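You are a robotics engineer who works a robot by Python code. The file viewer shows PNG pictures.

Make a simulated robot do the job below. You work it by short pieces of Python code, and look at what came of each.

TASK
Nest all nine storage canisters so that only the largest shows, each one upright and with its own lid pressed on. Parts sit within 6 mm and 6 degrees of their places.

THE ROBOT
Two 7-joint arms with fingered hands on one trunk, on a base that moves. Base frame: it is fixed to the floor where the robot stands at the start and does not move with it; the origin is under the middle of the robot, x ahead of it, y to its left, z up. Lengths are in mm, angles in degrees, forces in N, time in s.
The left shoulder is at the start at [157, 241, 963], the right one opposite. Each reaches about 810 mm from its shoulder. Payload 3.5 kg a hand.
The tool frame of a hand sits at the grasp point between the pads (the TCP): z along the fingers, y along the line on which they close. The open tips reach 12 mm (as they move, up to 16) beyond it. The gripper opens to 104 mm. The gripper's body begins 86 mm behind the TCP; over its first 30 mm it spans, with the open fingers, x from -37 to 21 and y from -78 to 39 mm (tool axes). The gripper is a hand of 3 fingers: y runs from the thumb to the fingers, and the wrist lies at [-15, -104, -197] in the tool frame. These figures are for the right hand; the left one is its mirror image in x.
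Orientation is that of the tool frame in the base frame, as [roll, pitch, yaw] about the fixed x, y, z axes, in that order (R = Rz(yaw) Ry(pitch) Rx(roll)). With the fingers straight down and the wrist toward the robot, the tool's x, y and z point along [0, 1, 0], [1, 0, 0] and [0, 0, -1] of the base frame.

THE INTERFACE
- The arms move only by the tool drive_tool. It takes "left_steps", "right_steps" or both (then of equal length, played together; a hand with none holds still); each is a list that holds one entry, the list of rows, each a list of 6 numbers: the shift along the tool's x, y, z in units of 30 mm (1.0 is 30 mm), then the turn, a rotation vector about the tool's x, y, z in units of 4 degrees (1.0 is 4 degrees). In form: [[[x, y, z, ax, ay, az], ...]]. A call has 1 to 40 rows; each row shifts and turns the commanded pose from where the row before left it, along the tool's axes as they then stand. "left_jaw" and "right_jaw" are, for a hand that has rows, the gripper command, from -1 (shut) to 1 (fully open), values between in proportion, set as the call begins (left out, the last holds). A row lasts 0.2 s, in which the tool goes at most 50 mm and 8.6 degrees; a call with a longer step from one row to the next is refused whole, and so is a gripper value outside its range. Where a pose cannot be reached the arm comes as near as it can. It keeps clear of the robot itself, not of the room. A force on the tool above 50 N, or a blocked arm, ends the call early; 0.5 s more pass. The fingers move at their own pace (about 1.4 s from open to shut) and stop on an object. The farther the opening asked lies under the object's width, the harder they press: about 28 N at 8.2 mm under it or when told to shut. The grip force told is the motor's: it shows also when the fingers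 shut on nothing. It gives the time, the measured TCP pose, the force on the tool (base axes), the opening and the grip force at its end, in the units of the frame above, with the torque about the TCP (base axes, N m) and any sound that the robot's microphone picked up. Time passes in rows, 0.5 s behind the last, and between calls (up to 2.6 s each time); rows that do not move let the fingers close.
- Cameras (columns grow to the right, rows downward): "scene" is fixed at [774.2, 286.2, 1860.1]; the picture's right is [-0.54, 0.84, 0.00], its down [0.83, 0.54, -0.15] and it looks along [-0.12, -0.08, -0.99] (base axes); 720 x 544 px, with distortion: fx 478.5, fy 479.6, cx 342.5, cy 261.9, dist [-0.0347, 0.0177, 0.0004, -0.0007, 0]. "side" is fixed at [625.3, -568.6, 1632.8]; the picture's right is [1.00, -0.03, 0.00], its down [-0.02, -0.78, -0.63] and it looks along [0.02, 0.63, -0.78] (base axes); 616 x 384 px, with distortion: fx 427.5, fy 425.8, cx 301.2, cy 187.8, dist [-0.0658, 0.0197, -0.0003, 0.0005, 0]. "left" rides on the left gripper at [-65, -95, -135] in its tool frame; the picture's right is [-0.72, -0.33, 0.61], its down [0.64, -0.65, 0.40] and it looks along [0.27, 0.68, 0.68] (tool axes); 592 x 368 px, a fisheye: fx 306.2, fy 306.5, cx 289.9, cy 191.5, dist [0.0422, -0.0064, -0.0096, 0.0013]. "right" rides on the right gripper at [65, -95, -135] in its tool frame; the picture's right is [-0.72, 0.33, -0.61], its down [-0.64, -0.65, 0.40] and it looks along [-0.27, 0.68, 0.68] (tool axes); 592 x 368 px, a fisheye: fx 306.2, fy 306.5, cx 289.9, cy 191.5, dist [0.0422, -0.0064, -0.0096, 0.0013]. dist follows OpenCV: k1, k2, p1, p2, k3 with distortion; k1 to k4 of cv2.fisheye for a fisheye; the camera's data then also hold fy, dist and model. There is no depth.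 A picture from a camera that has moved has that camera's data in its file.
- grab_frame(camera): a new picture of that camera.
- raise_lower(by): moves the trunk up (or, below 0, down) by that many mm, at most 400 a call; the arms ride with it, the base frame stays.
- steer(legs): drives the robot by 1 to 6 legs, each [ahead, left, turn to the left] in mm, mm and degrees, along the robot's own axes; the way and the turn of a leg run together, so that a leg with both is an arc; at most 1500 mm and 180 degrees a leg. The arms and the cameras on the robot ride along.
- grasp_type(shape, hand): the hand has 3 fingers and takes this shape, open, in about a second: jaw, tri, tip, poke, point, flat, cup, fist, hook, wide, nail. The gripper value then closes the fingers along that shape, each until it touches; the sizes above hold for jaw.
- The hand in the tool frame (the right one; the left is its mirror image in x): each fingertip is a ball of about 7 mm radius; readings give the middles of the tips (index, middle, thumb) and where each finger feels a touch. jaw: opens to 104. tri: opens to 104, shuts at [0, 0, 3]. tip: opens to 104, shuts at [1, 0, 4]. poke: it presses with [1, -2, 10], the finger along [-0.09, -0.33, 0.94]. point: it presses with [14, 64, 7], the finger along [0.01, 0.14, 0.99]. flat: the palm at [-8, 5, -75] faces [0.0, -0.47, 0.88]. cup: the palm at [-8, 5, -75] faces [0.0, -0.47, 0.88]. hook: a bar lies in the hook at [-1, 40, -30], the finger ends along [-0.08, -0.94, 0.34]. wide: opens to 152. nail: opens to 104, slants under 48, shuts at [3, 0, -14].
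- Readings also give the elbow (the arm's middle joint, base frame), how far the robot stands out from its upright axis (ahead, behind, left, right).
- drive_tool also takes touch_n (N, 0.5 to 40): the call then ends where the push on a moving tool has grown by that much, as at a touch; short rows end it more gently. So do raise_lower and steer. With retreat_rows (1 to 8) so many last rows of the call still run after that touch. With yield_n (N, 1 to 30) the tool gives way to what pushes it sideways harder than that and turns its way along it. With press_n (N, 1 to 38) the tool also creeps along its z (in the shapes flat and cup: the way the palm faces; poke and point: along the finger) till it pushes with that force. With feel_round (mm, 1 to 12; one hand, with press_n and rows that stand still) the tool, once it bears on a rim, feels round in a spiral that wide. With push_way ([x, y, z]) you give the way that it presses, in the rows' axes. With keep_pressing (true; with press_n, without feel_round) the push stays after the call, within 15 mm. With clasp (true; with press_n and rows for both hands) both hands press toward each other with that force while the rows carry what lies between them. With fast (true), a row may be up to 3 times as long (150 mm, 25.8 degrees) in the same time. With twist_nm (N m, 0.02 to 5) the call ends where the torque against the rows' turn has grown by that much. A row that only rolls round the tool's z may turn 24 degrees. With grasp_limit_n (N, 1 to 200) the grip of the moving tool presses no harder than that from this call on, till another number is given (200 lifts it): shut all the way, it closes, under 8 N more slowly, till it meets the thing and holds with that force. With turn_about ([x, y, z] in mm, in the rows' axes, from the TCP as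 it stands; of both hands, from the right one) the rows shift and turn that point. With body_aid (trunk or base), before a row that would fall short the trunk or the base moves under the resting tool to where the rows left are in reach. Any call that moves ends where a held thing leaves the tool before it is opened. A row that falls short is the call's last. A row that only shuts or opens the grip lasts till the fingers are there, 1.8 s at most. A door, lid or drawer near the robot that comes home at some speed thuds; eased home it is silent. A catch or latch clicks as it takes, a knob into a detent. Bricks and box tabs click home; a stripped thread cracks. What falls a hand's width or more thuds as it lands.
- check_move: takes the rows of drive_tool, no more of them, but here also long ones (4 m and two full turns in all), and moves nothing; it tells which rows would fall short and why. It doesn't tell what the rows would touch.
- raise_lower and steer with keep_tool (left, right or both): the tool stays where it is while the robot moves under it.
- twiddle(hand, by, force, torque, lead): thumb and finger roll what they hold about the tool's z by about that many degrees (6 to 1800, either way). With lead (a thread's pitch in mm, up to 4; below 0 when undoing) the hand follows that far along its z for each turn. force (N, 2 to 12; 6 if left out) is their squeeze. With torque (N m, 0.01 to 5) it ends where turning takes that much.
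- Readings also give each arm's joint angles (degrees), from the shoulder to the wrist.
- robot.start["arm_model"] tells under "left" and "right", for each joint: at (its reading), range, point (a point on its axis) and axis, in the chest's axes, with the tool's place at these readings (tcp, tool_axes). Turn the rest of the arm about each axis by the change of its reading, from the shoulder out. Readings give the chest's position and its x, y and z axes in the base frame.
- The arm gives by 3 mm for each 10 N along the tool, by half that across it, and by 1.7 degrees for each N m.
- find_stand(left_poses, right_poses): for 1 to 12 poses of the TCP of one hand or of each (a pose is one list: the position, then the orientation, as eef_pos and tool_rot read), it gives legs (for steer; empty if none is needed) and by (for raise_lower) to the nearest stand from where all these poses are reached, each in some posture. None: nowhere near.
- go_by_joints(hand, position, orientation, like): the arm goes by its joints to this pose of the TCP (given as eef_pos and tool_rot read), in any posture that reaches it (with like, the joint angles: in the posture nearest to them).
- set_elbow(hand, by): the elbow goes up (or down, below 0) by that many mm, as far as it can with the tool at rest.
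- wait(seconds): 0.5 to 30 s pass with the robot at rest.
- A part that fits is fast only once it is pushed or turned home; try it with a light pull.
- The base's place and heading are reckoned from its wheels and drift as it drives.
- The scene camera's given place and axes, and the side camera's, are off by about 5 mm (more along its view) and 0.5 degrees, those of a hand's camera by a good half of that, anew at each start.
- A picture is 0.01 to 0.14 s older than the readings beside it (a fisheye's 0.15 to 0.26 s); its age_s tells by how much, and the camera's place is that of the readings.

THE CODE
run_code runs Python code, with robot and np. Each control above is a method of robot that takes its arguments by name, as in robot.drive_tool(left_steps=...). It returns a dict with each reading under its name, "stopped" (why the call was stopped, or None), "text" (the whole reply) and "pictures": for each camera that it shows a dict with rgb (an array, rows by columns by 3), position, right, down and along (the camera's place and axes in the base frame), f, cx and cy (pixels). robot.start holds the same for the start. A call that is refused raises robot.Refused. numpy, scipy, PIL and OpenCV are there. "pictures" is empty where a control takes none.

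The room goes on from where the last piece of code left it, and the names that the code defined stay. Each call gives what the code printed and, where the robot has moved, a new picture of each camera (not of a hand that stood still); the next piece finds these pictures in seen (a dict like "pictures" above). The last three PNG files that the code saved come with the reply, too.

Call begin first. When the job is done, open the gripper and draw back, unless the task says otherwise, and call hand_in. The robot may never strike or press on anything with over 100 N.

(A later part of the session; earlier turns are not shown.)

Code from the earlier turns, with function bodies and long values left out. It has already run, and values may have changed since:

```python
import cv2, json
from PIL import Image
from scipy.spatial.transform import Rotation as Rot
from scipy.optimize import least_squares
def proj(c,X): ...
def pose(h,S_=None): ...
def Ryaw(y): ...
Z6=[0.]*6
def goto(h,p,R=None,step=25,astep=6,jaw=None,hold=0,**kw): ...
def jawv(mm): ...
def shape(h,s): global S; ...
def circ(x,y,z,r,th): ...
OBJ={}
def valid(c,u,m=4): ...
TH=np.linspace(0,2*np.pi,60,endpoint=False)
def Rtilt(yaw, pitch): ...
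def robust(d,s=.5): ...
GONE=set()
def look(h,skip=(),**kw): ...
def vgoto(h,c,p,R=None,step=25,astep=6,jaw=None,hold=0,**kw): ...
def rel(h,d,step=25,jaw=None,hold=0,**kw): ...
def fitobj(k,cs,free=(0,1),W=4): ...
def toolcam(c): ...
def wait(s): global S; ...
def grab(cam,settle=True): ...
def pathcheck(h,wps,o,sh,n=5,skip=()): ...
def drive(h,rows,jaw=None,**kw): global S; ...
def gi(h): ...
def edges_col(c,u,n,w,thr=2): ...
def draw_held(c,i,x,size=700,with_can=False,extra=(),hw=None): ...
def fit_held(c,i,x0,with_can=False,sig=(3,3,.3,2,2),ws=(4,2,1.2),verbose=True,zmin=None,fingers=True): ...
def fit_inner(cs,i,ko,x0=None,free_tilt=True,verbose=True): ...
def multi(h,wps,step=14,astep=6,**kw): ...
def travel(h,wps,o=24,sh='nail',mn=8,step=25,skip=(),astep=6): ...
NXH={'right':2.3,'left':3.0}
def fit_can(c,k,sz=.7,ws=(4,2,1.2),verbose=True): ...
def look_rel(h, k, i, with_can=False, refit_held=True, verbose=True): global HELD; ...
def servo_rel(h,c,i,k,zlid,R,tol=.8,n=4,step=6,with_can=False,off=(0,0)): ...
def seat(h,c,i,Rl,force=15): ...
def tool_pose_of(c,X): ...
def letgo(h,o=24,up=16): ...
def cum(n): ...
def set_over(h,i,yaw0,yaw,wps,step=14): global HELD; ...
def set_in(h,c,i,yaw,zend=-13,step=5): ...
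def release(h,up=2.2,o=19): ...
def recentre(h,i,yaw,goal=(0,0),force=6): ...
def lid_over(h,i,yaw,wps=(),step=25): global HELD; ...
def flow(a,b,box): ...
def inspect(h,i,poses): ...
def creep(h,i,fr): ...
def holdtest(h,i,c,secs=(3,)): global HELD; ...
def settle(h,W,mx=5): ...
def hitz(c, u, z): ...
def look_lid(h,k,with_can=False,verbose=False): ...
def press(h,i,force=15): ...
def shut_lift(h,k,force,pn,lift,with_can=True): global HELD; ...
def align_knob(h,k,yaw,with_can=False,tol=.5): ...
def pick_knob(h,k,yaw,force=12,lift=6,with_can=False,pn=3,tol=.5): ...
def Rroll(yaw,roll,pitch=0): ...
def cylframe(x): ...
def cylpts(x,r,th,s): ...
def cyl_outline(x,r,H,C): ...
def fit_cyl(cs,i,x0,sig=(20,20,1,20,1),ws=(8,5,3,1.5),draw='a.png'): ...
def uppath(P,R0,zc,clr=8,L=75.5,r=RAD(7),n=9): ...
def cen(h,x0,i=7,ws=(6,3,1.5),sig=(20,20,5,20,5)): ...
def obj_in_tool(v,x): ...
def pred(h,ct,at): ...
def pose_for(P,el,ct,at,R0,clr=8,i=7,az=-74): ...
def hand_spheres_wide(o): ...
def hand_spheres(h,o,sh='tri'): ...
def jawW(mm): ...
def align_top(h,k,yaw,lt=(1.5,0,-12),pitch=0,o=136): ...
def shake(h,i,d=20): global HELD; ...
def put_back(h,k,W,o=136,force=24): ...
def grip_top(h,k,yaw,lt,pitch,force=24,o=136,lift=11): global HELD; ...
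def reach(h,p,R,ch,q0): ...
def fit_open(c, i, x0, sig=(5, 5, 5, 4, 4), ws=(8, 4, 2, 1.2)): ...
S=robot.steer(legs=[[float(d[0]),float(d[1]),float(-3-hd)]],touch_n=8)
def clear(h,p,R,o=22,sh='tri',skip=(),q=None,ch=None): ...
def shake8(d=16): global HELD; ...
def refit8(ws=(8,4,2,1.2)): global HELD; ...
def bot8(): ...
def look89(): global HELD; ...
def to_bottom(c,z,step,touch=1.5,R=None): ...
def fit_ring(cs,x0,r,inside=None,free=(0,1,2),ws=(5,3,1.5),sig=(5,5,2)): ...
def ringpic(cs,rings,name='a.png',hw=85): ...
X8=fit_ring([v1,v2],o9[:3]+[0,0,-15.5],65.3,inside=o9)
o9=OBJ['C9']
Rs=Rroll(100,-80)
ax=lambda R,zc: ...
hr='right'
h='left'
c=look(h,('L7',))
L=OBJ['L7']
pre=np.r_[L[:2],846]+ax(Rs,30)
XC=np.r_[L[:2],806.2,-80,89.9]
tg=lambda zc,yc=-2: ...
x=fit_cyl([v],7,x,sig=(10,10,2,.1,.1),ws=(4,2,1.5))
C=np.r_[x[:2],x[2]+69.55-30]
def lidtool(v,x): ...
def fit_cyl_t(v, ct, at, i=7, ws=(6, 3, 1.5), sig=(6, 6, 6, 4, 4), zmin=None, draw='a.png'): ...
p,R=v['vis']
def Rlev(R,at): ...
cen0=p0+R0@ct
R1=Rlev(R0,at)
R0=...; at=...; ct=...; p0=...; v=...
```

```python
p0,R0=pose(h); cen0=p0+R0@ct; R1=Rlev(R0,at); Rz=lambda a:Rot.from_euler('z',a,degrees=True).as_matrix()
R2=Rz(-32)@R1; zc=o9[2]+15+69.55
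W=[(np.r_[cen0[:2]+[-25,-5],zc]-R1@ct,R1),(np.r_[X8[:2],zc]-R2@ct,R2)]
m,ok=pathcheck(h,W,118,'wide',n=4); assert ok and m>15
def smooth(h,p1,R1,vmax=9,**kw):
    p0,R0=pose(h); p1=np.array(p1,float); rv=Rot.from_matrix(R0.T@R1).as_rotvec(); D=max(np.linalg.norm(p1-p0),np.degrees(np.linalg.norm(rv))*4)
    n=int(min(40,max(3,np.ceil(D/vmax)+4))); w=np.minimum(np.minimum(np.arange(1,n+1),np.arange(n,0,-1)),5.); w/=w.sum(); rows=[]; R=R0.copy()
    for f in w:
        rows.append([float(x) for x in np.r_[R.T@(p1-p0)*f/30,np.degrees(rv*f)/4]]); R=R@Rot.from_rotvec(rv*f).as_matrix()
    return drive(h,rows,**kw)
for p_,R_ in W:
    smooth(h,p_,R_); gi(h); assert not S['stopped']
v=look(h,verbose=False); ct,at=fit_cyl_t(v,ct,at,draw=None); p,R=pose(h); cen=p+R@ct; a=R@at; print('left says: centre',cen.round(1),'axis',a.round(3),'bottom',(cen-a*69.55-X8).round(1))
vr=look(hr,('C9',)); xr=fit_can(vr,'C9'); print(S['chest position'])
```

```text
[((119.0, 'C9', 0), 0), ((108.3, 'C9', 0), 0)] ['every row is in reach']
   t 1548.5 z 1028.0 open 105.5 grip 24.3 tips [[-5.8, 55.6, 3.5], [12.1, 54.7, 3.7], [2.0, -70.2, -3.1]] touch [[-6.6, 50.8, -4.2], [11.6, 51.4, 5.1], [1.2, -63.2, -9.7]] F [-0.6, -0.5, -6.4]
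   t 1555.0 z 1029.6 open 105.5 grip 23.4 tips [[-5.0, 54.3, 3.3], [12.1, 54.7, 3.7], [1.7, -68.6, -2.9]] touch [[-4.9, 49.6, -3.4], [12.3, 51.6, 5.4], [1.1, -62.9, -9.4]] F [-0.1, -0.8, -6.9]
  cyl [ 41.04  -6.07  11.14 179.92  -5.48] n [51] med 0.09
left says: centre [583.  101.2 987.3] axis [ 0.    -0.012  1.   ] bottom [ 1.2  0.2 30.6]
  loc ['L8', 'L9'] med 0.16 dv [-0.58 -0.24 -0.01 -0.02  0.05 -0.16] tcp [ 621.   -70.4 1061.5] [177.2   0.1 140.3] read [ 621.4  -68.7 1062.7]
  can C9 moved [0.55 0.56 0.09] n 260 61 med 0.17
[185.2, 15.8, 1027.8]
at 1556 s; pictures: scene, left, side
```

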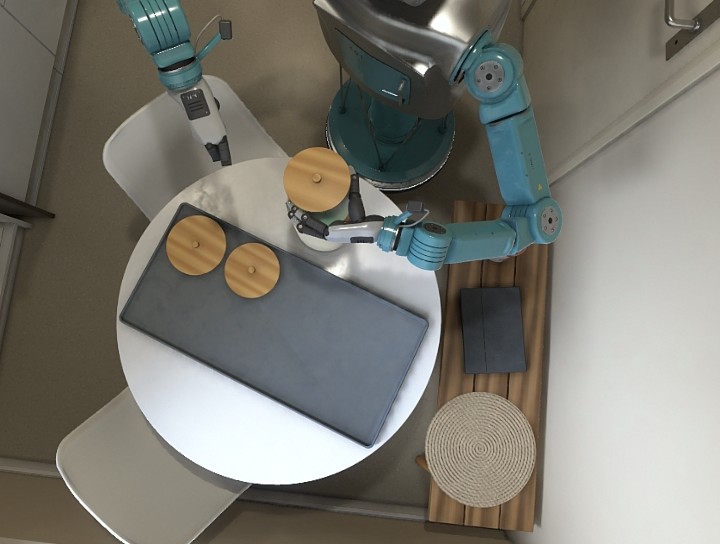

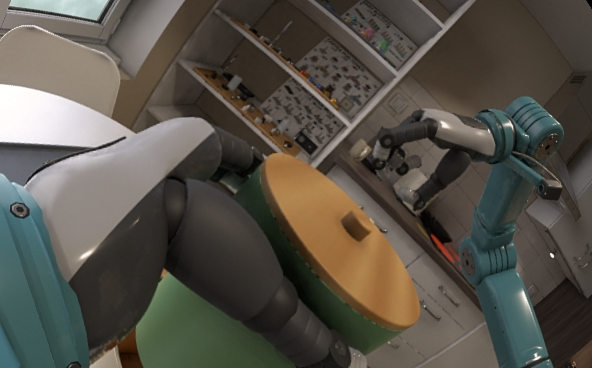

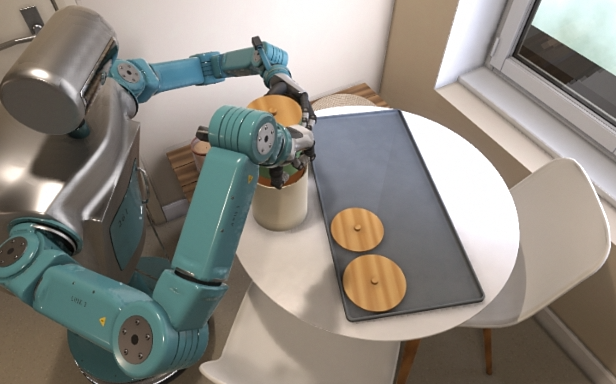

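```python
def look_set(guess,show=True):
    v=look(hr,('C9',),verbose=False); x=fit_can(v,'C9',verbose=False); d=OBJ['C9'][:3]-x
    v['vis']=(v['vis'][0]+d,v['vis'][1]); v['cc']=dict(v['cc'],position=v['cc']['position']+d); cc=v['cc']
    y=np.array(guess,float); y0=y.copy()   # lid-top centre + tilt, base frame
    P=lambda y,th,dz:y[:3]+np.stack([58.8*np.cos(th),58.8*np.sin(th),-dz],1)@cv2.Rodrigues(np.radians([y[3],y[4],0.]))[0].T
    for w in (5,3,1.5):
        e_=cc['position']-y[:3]; a=np.arctan2(e_[1],e_[0]); b=np.arccos(min(1,58.8/np.hypot(*e_[:2]))); zz=np.arange(5,135,2.5)
        th=np.r_[a+np.pi+np.linspace(-1,1,50)*(np.pi-b)*.95,a+np.linspace(-b,b,30)*.93,np.full(len(zz),a+b),np.full(len(zz),a-b)]; dz=np.r_[np.zeros(50),np.full(30,139.1),zz,zz]; kind=np.r_[np.zeros(80),np.ones(2*len(zz))]
        X=P(y,th,dz); u=proj(cc,X); t=proj(cc,P(y,th+1e-3*(kind==0),dz+.1*kind))-u; t/=np.linalg.norm(t,axis=1)[:,None]; n=np.stack([t[:,1],-t[:,0]],1)
        dd=cc['position']-X; tt=(o9[2]-X[:,2])/dd[:,2]; ok=valid(v,u)&((X[:,2]>o9[2]+3)|(np.linalg.norm((X+tt[:,None]*dd)[:,:2]-o9[:2],axis=1)<o9[3]-3))
        e,g=edges_col(v,u[ok],n[ok],w); th,dz,e,n=th[ok][g],dz[ok][g],e[g],n[ok][g]
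        s=least_squares(lambda z:np.r_[robust(((proj(cc,P(z,th,dz))-e)*n).sum(1)),(z-y0)/[4,4,3,1.5,1.5]],y); y=s.x
    bot=P(y,TH,np.full(len(TH),139.1)).mean(0); print('  right says: top',(y[:3]-X8).round(1),'bottom',(bot-X8).round(1),'tilt',y[3:].round(1),'n',len(e),'med',np.median(np.abs(s.fun)).round(2))
    if show:
        im=cv2.resize(v['rgb'],None,fx=3,fy=3,interpolation=cv2.INTER_CUBIC)
        for XX,col in ((P(y,th,dz),(255,0,255)),(circ(*o9[:3],71.8,TH),(0,255,255)),(circ(*X8,65.3,TH),(255,255,0))):
            for q in proj(cc,XX): cv2.circle(im,tuple(np.round(((q+.5)*3-.5)*4).astype(int).tolist()),6,col,-1,cv2.LINE_AA,2)
        Image.fromarray(im[:,:1200]).save('a.png')
    return v,y,bot
def left_says():
    global ct,at
    v=look(h,verbose=False); ct,at=fit_cyl_t(v,ct,at,draw=None,ws=(3,1.5),sig=(2,2,2,1,1)); p,R=pose(h); cen=p+R@ct; a=R@at; print('  left says: top',(cen+a*69.55-X8).round(1),'bottom',(cen-a*69.55-X8).round(1)); return cen,a
vr,y,bot=look_set(np.r_[cen+a*69.55,0,0])
```

```text
right says: top [  0.8  -0.9 170.2] bottom [ 0.1 -0.3 31.1] tilt [0.2 0.3] n 157 med 0.25
at 1557 s; pictures: scene, side, a.png
```

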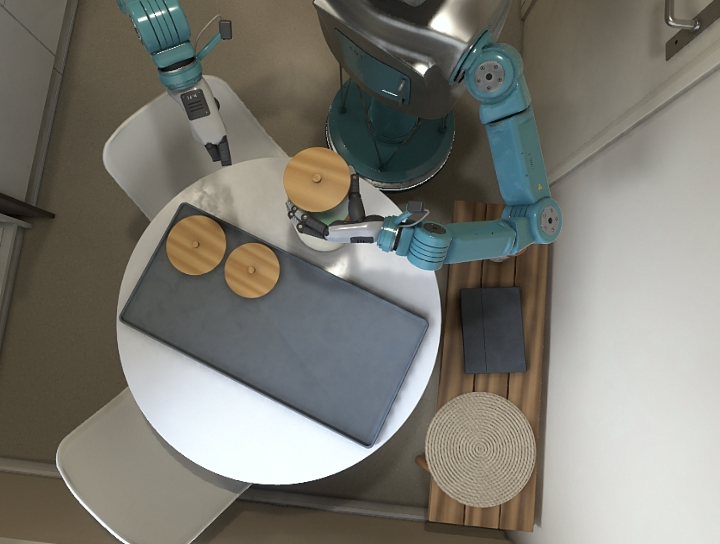

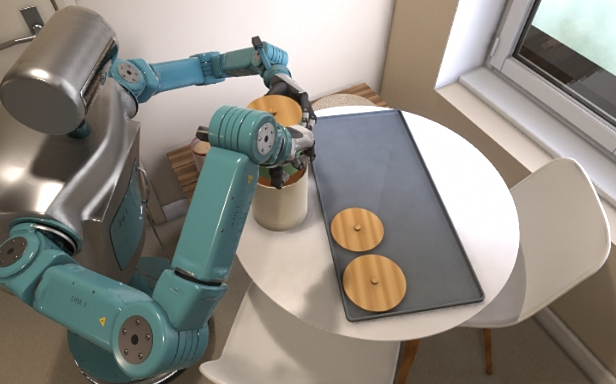

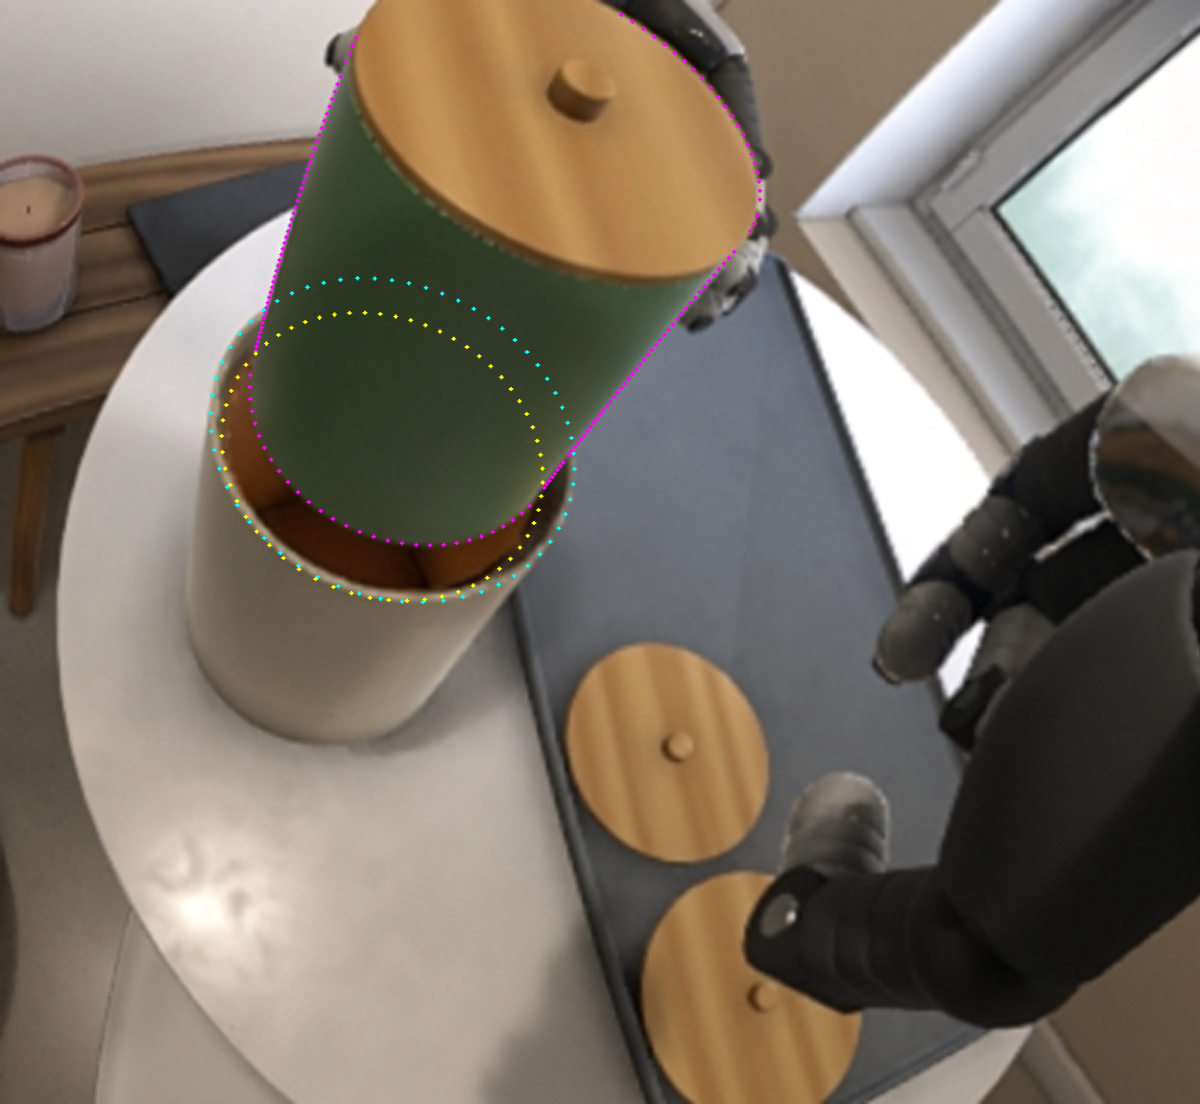

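```python
def lower(dz,y,bot,step,usebot=True):
    e=((bot if usebot else y)[:2]-X8[:2]); e=e if np.linalg.norm(e)>.7 else e*0
    rel(h,(-e[0],-e[1],-dz),step=step,touch_n=2.5); gi(h)
    g=y.copy(); g[:2]-=e; cen,a=left_says(); g[2]=(cen+a*69.55)[2]
    return look_set(g)
vr,y,bot=lower(23,y,bot,3); assert not S['stopped']
vr,y,bot=lower(18,y,bot,2)
if not S['stopped']:
    vr,y,bot=lower(40,y,bot,4,False)
print(S['left_eef_pos'],S['chest position'])
```

```text
t 1558.5 z 1006.3 open 105.5 grip 23.6 tips [[-5.0, 54.3, 3.3], [12.1, 54.7, 3.7], [1.7, -68.6, -2.9]] touch [[-6.5, 50.2, -2.5], [11.9, 51.1, 5.0], [0.9, -62.7, -9.4]] F [0.9, 0.3, -6.7]
  cyl [ 41.12  -6.07  11.39 179.88  -5.44] n [52] med 0.1
  left says: top [  2.6   0.2 146.6] bottom [3.1 1.9 7.6]
  right says: top [  0.7  -0.5 146.7] bottom [0.4 0.7 7.6] tilt [0.5 0.1] n 181 med 0.19
   t 1561.9 z 986.7 open 105.5 grip 24.0 tips [[-5.0, 54.3, 3.3], [12.1, 54.7, 3.7], [1.7, -68.6, -2.9]] touch [[-6.4, 50.3, -2.7], [12.1, 50.7, 4.6], [0.5, -63.0, -10.2]] F [-0.3, -0.5, -7.2]
  cyl [ 41.14  -5.85  11.93 180.    -5.27] n [50] med 0.1
  left says: top [ -0.4  -3.  127. ] bottom [  0.3  -0.8 -12.1]
  right says: top [  0.8  -2.  127.8] bottom [  0.3  -1.3 -11.3] tilt [0.3 0.2] n 157 med 0.18
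   t 1565.6 z 948.7 open 105.5 grip 23.8 tips [[-5.0, 54.3, 3.3], [12.1, 54.7, 3.7], [1.7, -68.6, -2.9]] touch [[-6.3, 50.0, -4.2], [12.7, 51.1, 4.4], [0.9, -63.1, -10.1]] F [0.1, 0.0, -6.9]
  cyl [ 41.13  -5.65  12.17 180.11  -5.11] n [48] med 0.11
  left says: top [ 1.  -0.8 88.8] bottom [  2.1   1.6 -50.3]
  right says: top [ 0.4 -0.8 89.4] bottom [  0.2   0.2 -49.7] tilt [0.4 0.1] n 142 med 0.14
[591.5, 107.2, 948.6] [185.2, 15.8, 1027.8]
at 1567 s; pictures: scene, left, side, a.png
```

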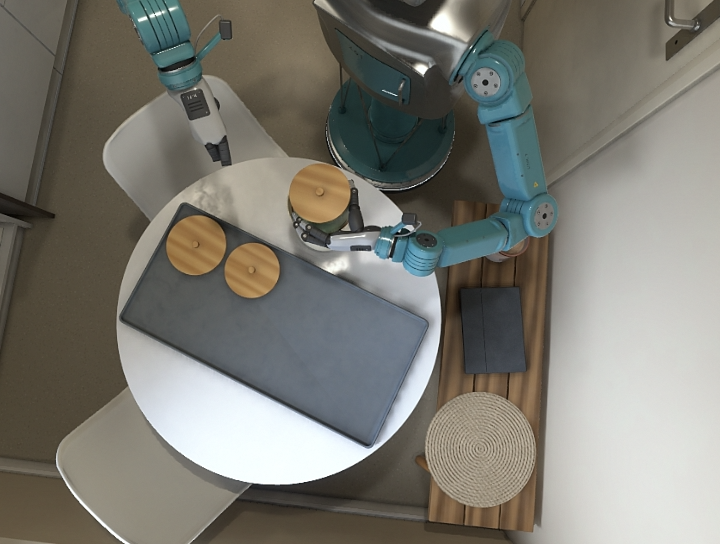

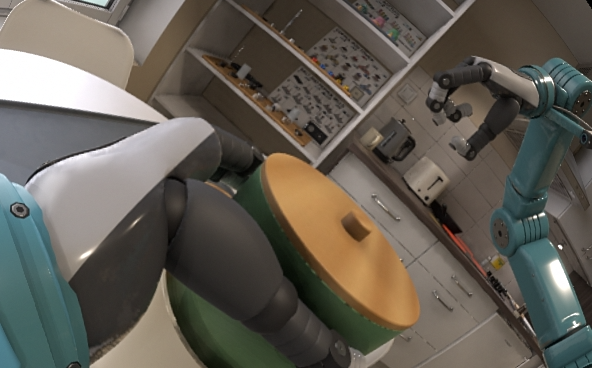

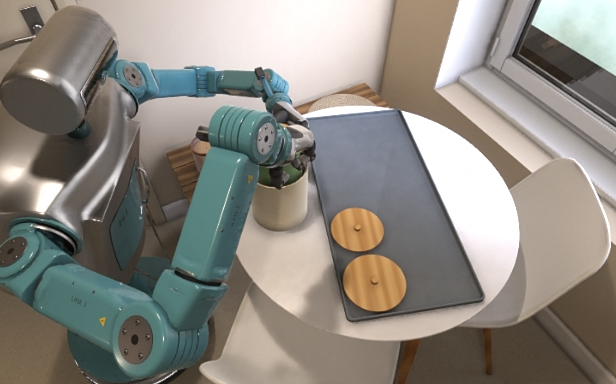

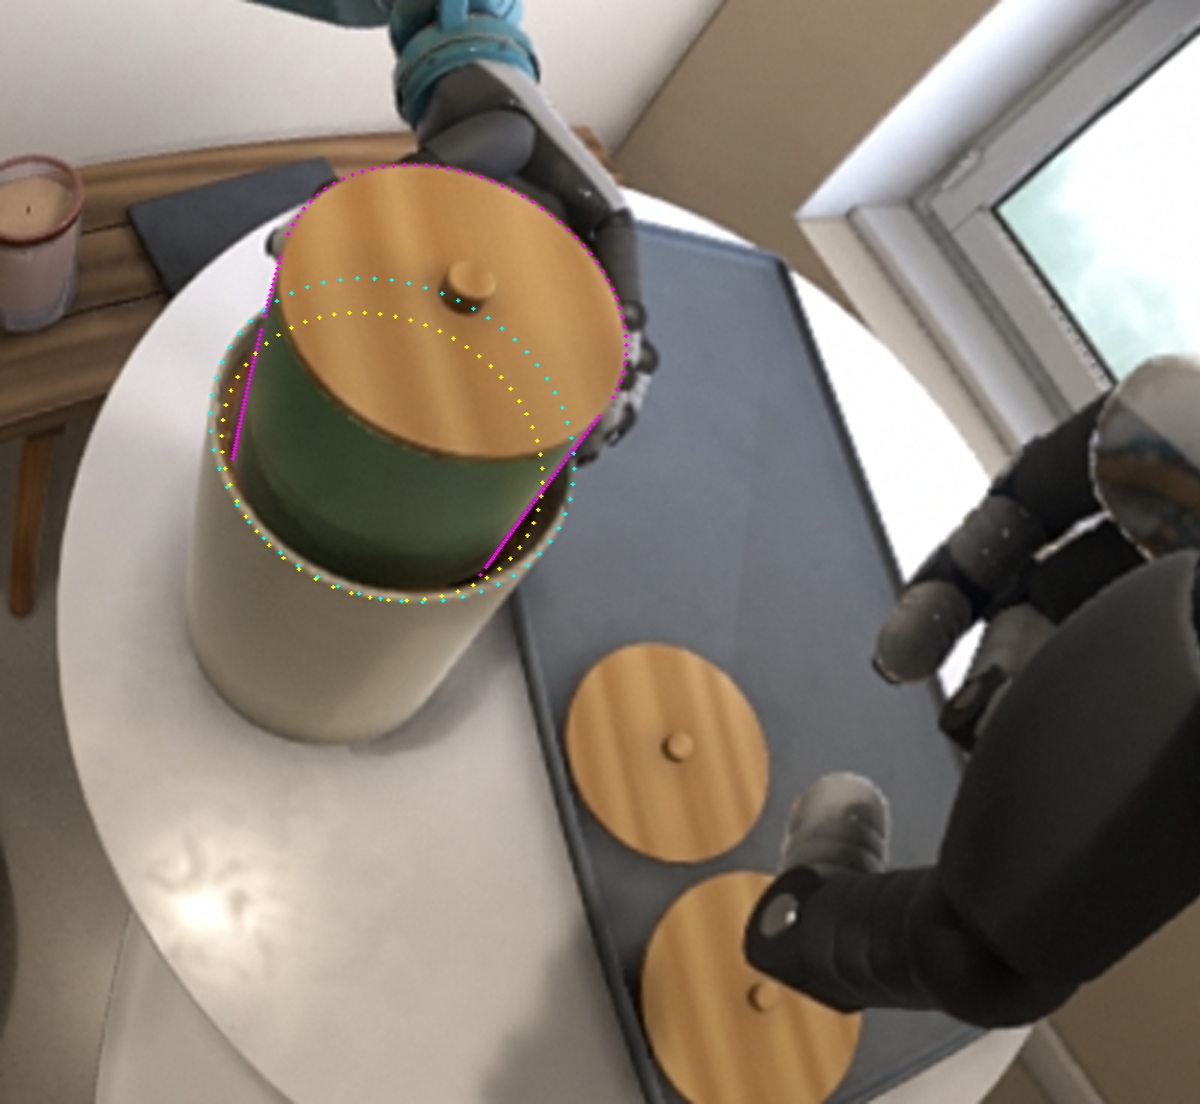

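```python
vr,y,bot=lower(18,y,bot,2,False); print(S['stopped'],S['left_eef_pos'])
def handgap(pr,Rr,orr=24):
    pl,Rl_=pose('left'); A=hand_spheres('left',118,'wide'); B=hand_spheres('right',orr,'nail')
    XA=pl+A[:,:3]@Rl_.T; XB=np.array(pr)+B[:,:3]@Rr.T
    return (np.linalg.norm(XA[:,None]-XB[None],axis=2)-A[:,3][:,None]-B[:,3][None]).min().round(1)
for yy in (130,140,150,160): print(yy,handgap(y[:3]+[0,0,-5],Rtilt(yy,3)),handgap(y[:3]+[0,0,50],Rtilt(yy,3)))
OBJ['L7']=np.r_[y[:3],58.8]; OBJ['C7'][:3]=y[:3]-[0,0,4]; GONE.discard('L7')
yawR=145; R=Rtilt(yawR,3)
travel(hr,[(y[:3]+[0,-10,55],R)],step=12,mn=8)
c=look_lid(hr,'L7',False,verbose=True); print(c['shift'],S['chest position']); gi('left')
```

```text
t 1568.9 z 929.8 open 105.5 grip 23.7 tips [[-5.0, 54.3, 3.3], [12.1, 54.7, 3.7], [1.7, -68.6, -2.9]] touch [[-5.6, 50.2, -2.7], [11.0, 50.6, 4.7], [1.2, -63.4, -10.4]] F [-0.7, 0.5, -5.9]
  cyl [  41.08   -5.66   12.29 -179.92   -5.1 ] n [48] med 0.08
  left says: top [-0.  -0.1 69.4] bottom [  1.2   2.3 -69.7]
  right says: top [-0.8  0.3 71.7] bottom [ -1.8   0.4 -67.4] tilt [0.  0.4] n 124 med 0.22
None [590.5, 108.1, 929.3]
130 34.9 73.3
140 38.2 74.8
150 38.7 76.8
160 35.4 78.6
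[((65.5, 'C7', 0), 0)] ['every row is in reach']
  held [ 5.04  7.92 52.81  2.73 -0.3 ] bottom  n 90 of 91 med 0.46
[-0.25402049 -0.87162642 -0.00329317] [183.1, 16.7, 1029.6]
   t 1573.8 z 930.4 open 105.5 grip 24.3 tips [[-5.0, 54.3, 3.3], [12.1, 54.7, 3.7], [1.7, -68.6, -2.9]] touch [[-6.3, 49.6, -2.6], [12.6, 50.7, 4.1], [0.2, -63.3, -9.8]] F [0.24, -0.44, -6.26]
at 1574 s; pictures: scene, right, left, side, a.png
```

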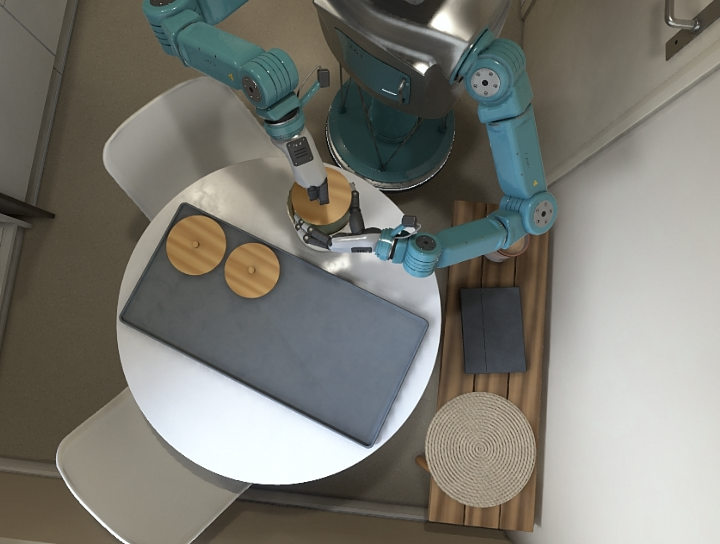

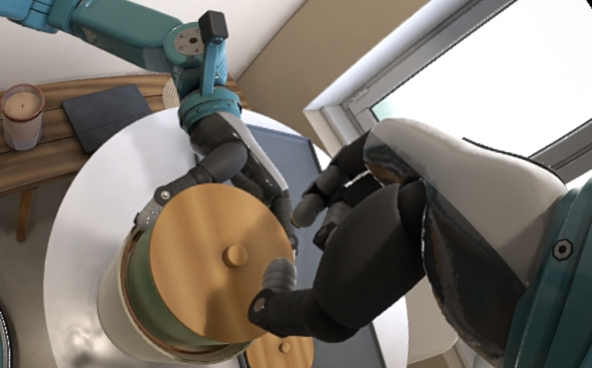

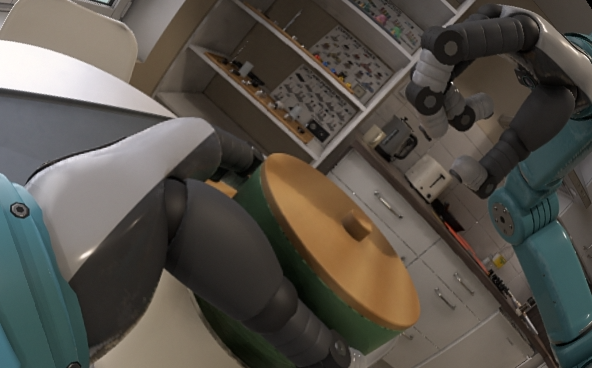

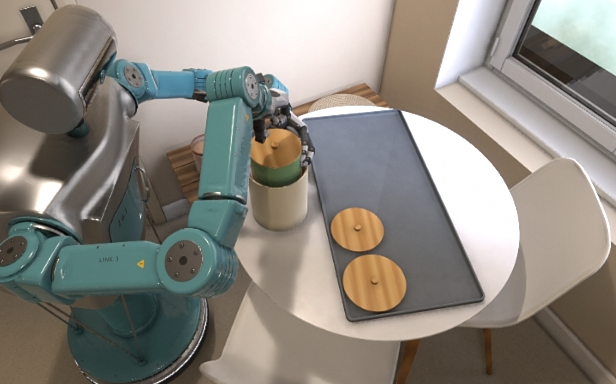

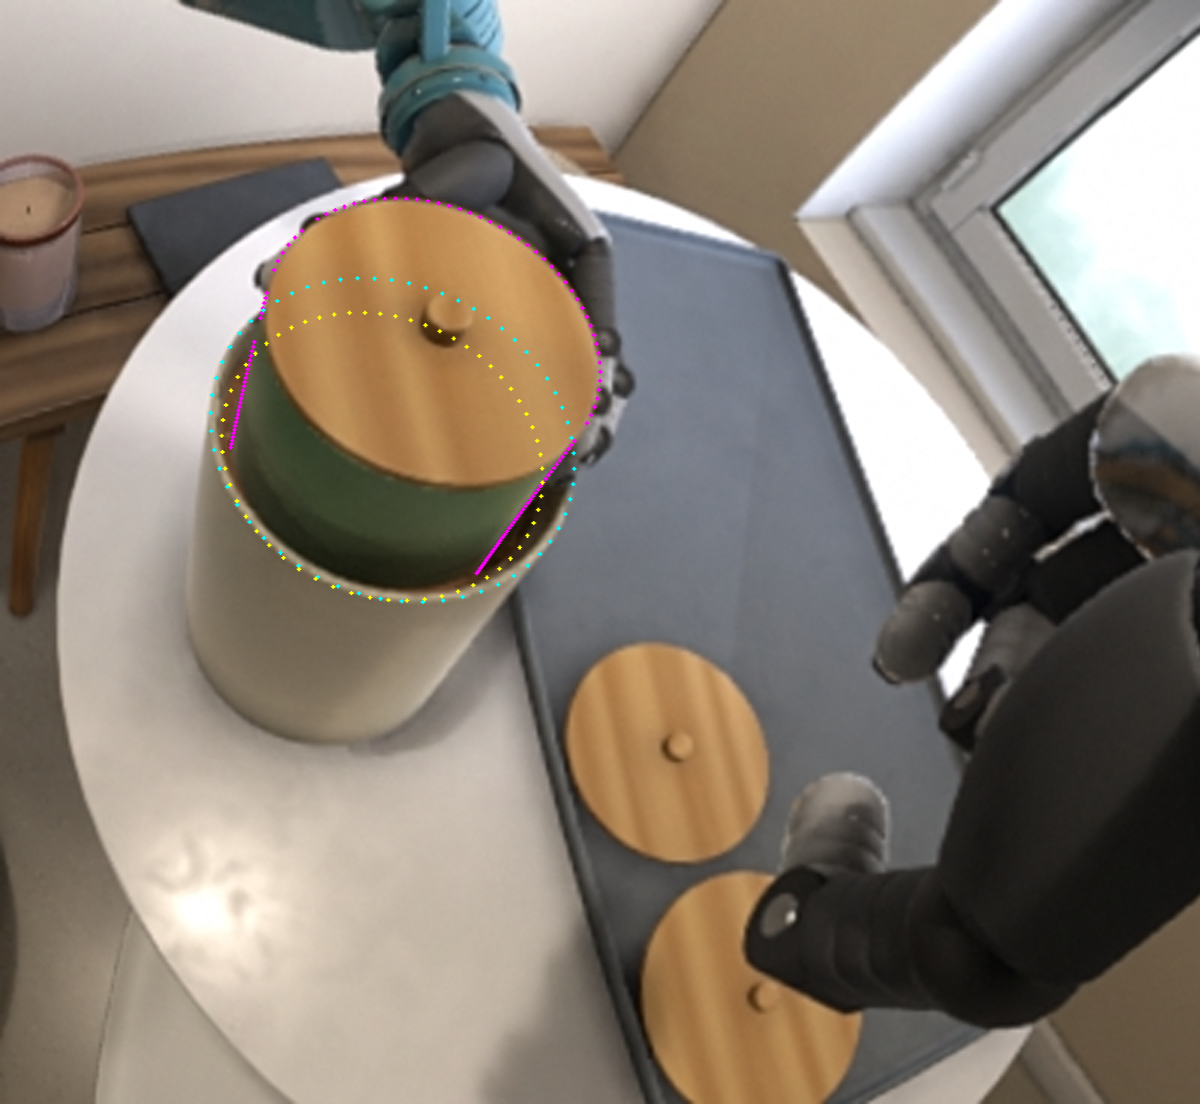

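```python
k='L7'; o=OBJ[k]; nx=3.0; pg=o[:3]-R@[nx,-.6,-6.6]
def lk():
    c=look_lid(hr,k,False); return c
c=lk(); vgoto(hr,c,pg+[0,0,16],R,step=8,touch_n=2,jaw=jawv(24)); assert not S['stopped']; c=lk()
xf=fit_held(c,7,tool_pose_of(c,o[:3]),False,sig=(3,3,3,1,1),ws=(3,1.5)); print('map says',tool_pose_of(c,o[:3]).round(2))
for it in range(4):
    vgoto(hr,c,pg+[0,0,4],R,step=4,touch_n=2); c=lk(); e=Ryaw(yawR).T@(c['vis'][0]-pg); print('  pre',e.round(2),'shift',c['shift'].round(2))
    if abs(e[0])<.6 and abs(e[1])<1.3: break
vgoto(hr,c,pg+[0,0,-5],R,step=.8,touch_n=1.5); gi(hr); gi('left')
def knobx():
    c=grab(hr); x=fit_held(c,7,[3,-.5,-6.6,3,0],False,sig=(3,3,.1,.3,.3),ws=(4,2,1.2)); return c,x
c,x=knobx(); c0=lk(); print('map says',tool_pose_of(c0,o[:3]).round(2))
Image.fromarray(draw_held(c,7,x,700,False)).save('a.png')
```

```text
held [ 3.49  0.5  10.65  3.63  0.26] bottom  n 82 of 83 med 0.26
map says [ 3.49  0.27 10.92  2.96  0.27]
  pre [-0.96  0.98 -3.35] shift [-0.15 -0.57  0.01]
  pre [ 0.4   0.65 -4.19] shift [-0.05 -0.61  0.01]
   !! stopped in row 10 (right hand): the force on the tool changed by as much as was asked []
   t 1582.4 z 952.5 open 25.0 grip 0.0 tips [[2.0, 19.6, -13.8], [-9.2, -3.7, -46.6], [2.9, -20.3, -14.8]] touch [None, None, [2.0, -19.9, -7.5]] F [0.4, -0.6, 0.9]
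   t 1582.4 z 930.2 open 105.1 grip 23.6 tips [[-5.0, 54.3, 3.3], [12.1, 54.7, 3.7], [2.0, -69.6, -2.0]] touch [[-5.1, 50.1, -2.3], [12.0, 50.8, 5.3], [0.8, -63.1, -12.3]] F [-0.3, 0.4, -8.1]
  held [ 3.82  0.71 -6.62  2.88  0.02] bottom  n 65 of 78 med 0.24
map says [ 3.17 -1.39 -8.5   2.87  0.21]
at 1583 s; pictures: scene, right, side, a.png
```

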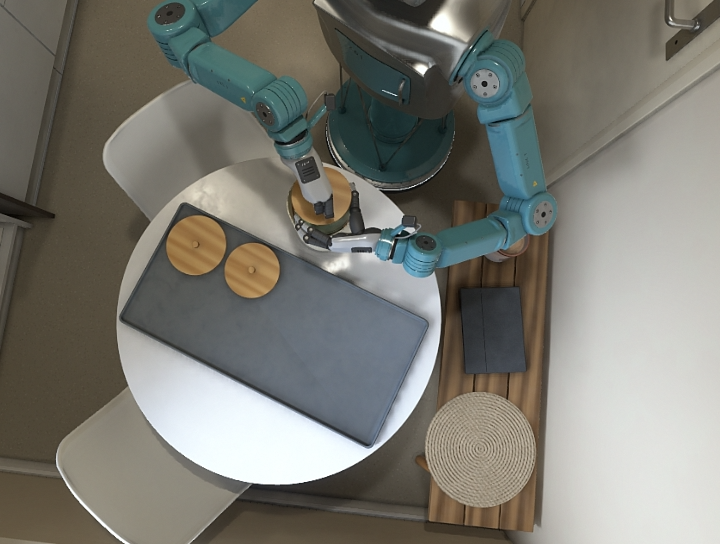

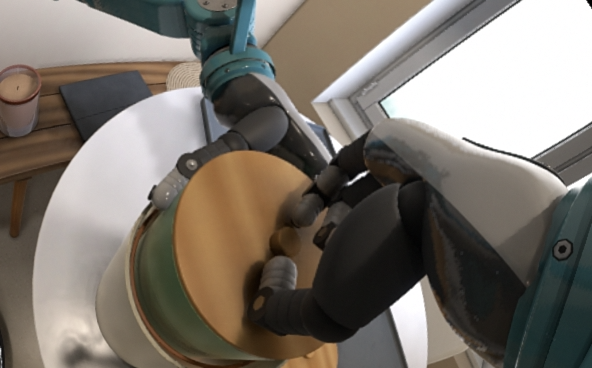

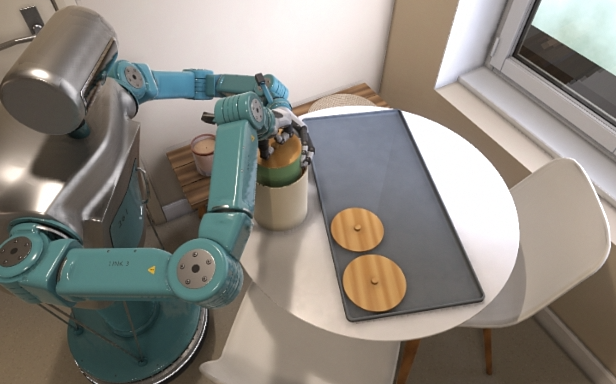

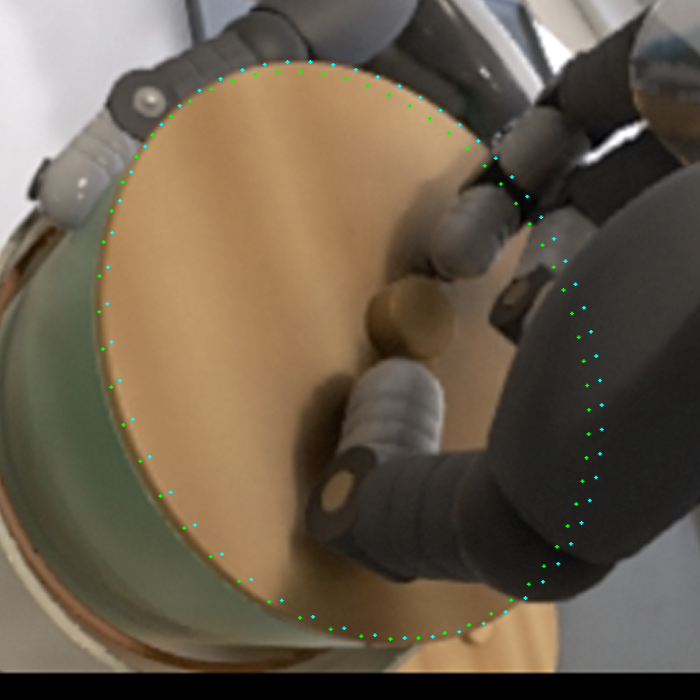

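```python
for it in range(3):
    if abs(x[0]-3.2)>.45:
        drive(hr,[[float((x[0]-3.2)/30*.8),0,-.01,0,0,0]]); c,x=knobx()
drive(hr,[Z6]*3,press_n=3)
drive(hr,[Z6]*5,jaw=-1,grasp_limit_n=16,press_n=3); gi(hr); gi('left'); c,x=knobx()
for it in range(4):
    rel(hr,(0,0,2),step=1); wait(.5); gi(hr); print('     left F',S['left_mean force'])
    if S['right_mean force'][2]<-5.5: break
c,x=knobx(); Image.fromarray(draw_held(c,7,x,700,False)).save('a.png')
```

```text
held [ 2.06  0.3  -6.62  2.92  0.01] bottom  n 67 of 79 med 0.22
  held [ 3.45  0.32 -6.63  2.85  0.02] bottom  n 67 of 79 med 0.25
   t 1587.9 z 950.6 open 10.3 grip 15.7 tips [[3.2, 11.6, -13.3], [-8.8, -4.2, -52.0], [2.9, -13.4, -15.3]] touch [[4.0, 7.4, -10.2], None, [3.8, -9.2, -11.4]] F [0.24, -0.47, 2.66]
   t 1587.9 z 929.6 open 104.2 grip 23.9 tips [[-5.0, 54.3, 3.3], [12.1, 54.7, 3.7], [1.9, -70.2, -2.4]] touch [[-5.3, 49.8, -2.7], [11.8, 51.8, 5.2], [1.6, -63.4, -12.7]] F [-0.06, -0.13, -9.4]
  held [ 3.43  0.32 -6.63  2.86  0.  ] bottom  n 66 of 81 med 0.28
   t 1589.6 z 951.2 open 10.1 grip 16.0 tips [[3.2, 11.6, -13.3], [-9.0, -3.1, -57.5], [1.6, -14.0, -14.3]] touch [[3.5, 7.5, -9.7], None, [4.3, -9.0, -11.6]] F [-1.1, -0.4, 2.43]
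     left F [1.13, 0.25, -8.52]
   t 1590.8 z 952.3 open 10.1 grip 7.4 tips [[2.8, 11.3, -14.2], [-8.7, -2.1, -59.0], [1.6, -14.0, -14.3]] touch [[3.8, 6.7, -13.1], None, [2.4, -9.6, -13.5]] F [-0.88, 0.17, -0.25]
     left F [0.39, -0.22, -6.87]
   t 1592.2 z 954.0 open 9.1 grip 16.0 tips [[5.9, 11.4, -12.8], [-9.5, -2.2, -57.3], [3.3, -14.3, -15.1]] touch [[4.8, 6.0, -9.3], None, [4.2, -9.2, -12.4]] F [2.4, -0.87, -3.06]
     left F [-2.17, 0.72, -3.73]
   t 1593.2 z 954.8 open 9.0 grip 16.0 tips [[3.8, 10.6, -12.2], [-9.5, -2.2, -57.3], [2.3, -13.5, -15.3]] touch [[3.5, 5.3, -11.2], None, [2.5, -8.6, -11.8]] F [1.02, 0.13, -5.09]
     left F [-0.99, -0.16, -1.71]
  held [ 3.44 -1.18 -6.58  3.15  0.02] bottom  n 73 of 83 med 0.21
at 1594 s; pictures: scene, right, side, a.png
```

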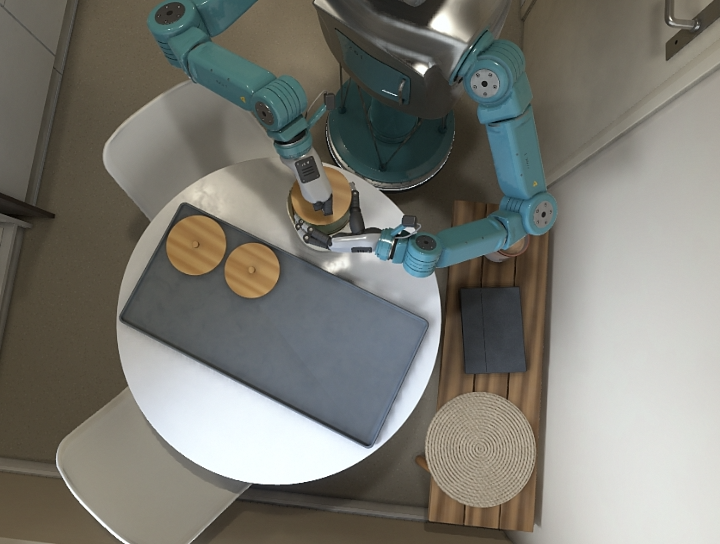

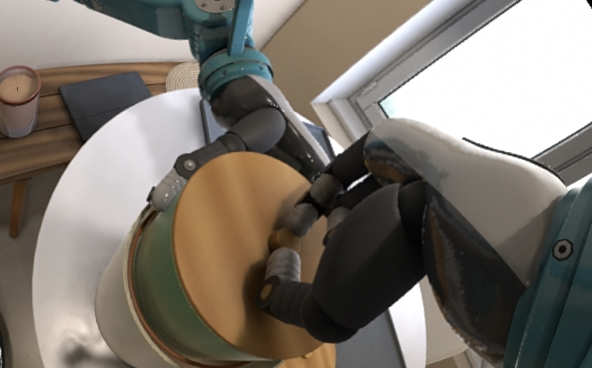

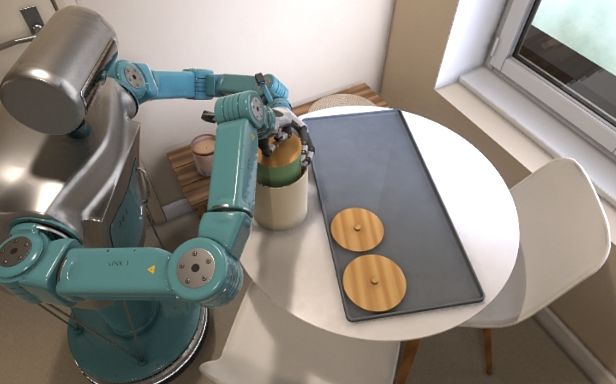

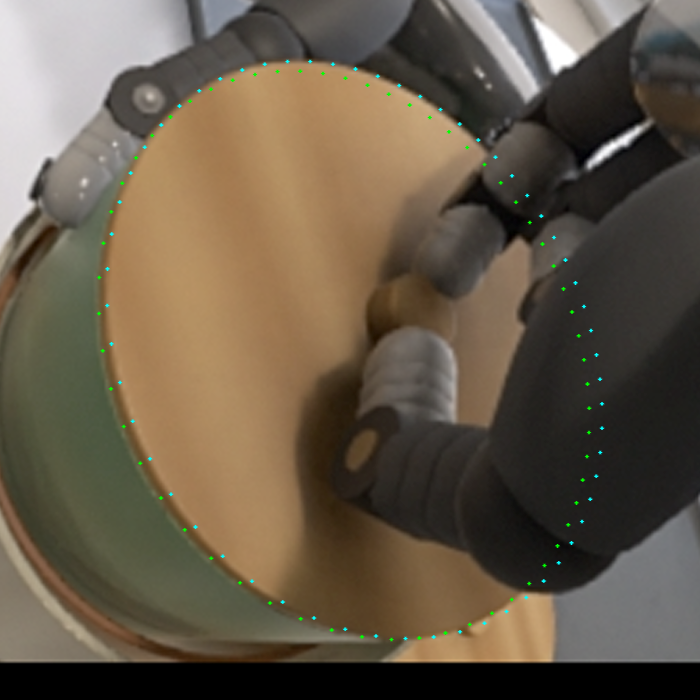

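```python
HELD=x.copy()
drive(h,[Z6]*3,jaw=-1,grasp_limit_n=4); print('right',S['right_mean force'],S['right_gripper_force'],S['right_opening'],'left',S['left_mean force'])
assert S['right_gripper_force']>12 and S['right_mean force'][2]<-4
drive(h,[Z6]*2+[[0,-.05,-.06,0,0,0]]*2,jaw=jawW(138),grasp_limit_n=24); print('right',S['right_contact_force'],S['right_gripper_force'],S['right_opening'],S['right_eef_pos'])
drive(h,[[-.03,-.05,-.5,0,0,0]]*5); gi(hr)
z0=S['right_eef_pos'][2]; p0,R0=pose(hr); print('gap',handgap(p0+[0,0,-85],R0,12))
if S['right_contact_force'][2]<-4:
    smooth(hr,np.r_[p0[:2],X8[2]-11.5-6.5+9],R0,vmax=6); gi(hr)
    c=look(hr,('C9','L7'),verbose=False); 
    rel(hr,(0,0,-14),step=1.2,touch_n=2.5); gi(hr)
print(S['text'][:100])
```

```text
right [0.41, 0.31, -5.12] 16.1 8.7 left [-0.42, -0.96, -1.64]
   !! stopped in row 1 (right hand): the held thing left the tool; the commanded pose is now the measured one []
right [-0.2, 0.1, 0.4] 9.1 0.0 [584.0, 102.3, 957.1]
   t 1599.7 z 957.0 open 0.0 grip 16.0 tips [[5.2, 3.2, -13.9], [-8.8, -1.8, -58.8], [1.3, -6.8, -14.7]] touch None F [-0.8, -0.6, -0.4]
gap 58.0
t: 1599.7
left_eef_pos: [611.8, 178.4, 942.5]
left_tool_rot: [178.2, 84.1, 66.3]
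left_contact_force:
at 1600 s; pictures: scene, right, left, side
```

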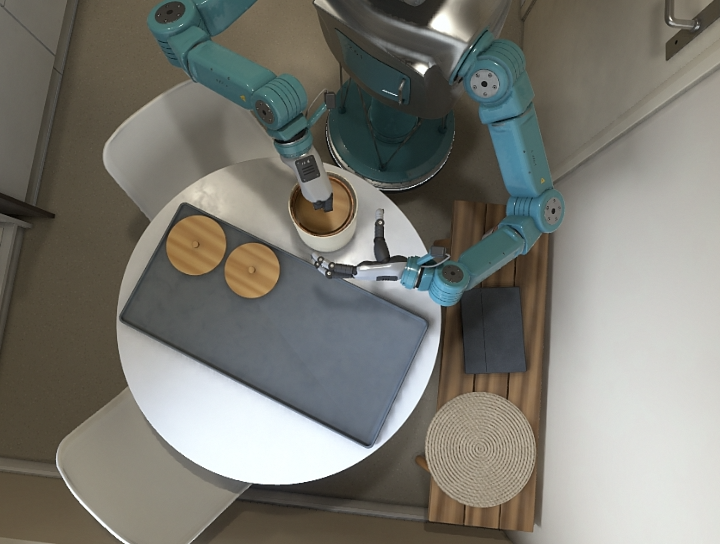

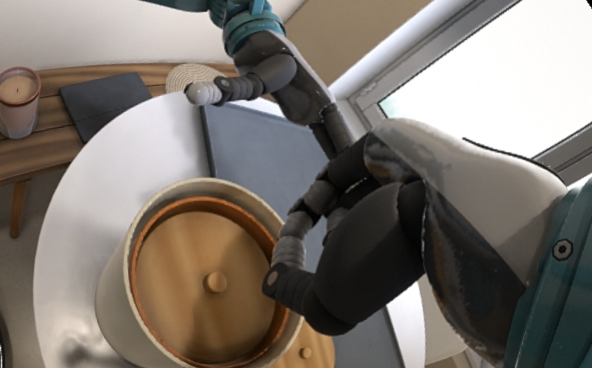

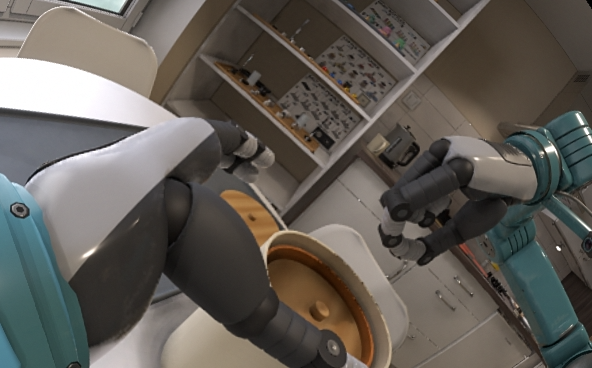

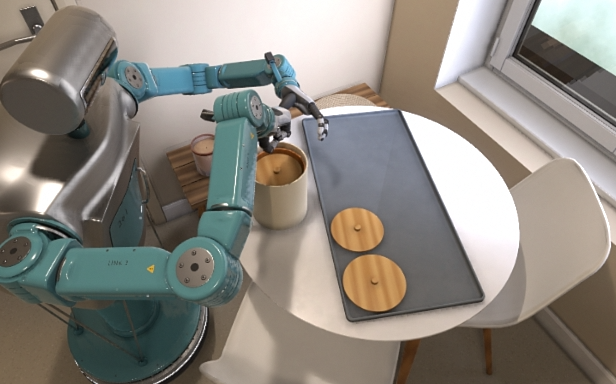

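```python
GONE.add('L7'); GONE.add('C7')
p0,R0=pose(h); travel(h,[(p0+[40,90,90],R0),((700,330,1060),Rroll(70,-35))],o=138,sh='wide',step=20)
drive(hr,[Z6]*3,jaw=jawv(24))
cs=[]
for p_,y_ in (((600,60,985),145),((610,50,995),120),((570,45,995),170)):
    travel(hr,[(p_,Rtilt(y_,0))],step=12); v=look(hr,('C9',),verbose=False); cs.append(v)
OBJ['C9']=fitobj('C9',cs,W=5); o9=OBJ['C9']
for v in cs:
    x=fit_can(v,'C9'); v['cc']=dict(v['cc'],position=v['cc']['position']+o9[:3]-x)
X8=fit_ring(cs,o9[:3]+[-1,1,-15.5],65.3,inside=o9); print('C8 offset',(X8-o9[:3]).round(2)); OBJ['C8'][:3]=X8
x=fit_inner(cs,7,'C8')
```

```text
[((77.4, 'C9', 0), 0), ((194.4, 'C9', 0), 0)] ['every row is in reach']
[((68.2, 'C9', 0), 0)] ['every row is in reach']
[((92.5, 'C9', 0), 0)] ['every row is in reach']
[((99.1, 'C9', 0), 0)] ['every row is in reach']
  fit C9 [583.09 104.79 902.7   69.47  71.79] was [582.78 100.91 902.7 ] n 255 med 0.41
  can C9 moved [-1.32 -1.01  0.24] n 256 76 med 0.33
  can C9 moved [ 0.4   0.12 -0.31] n 232 108 med 0.52
  can C9 moved [-0.24 -0.36  0.08] n 229 60 med 0.22
  ring [584.06 102.82 888.47] n 123 med 0.23
C8 offset [  0.97  -1.97 -14.23]
  inner 7 offset [ -1.38  -1.68 -11.46] tilt [0.2 0.2] n 294 med 0.17
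at 1612 s; pictures: scene, right, left, side, inner.png
```

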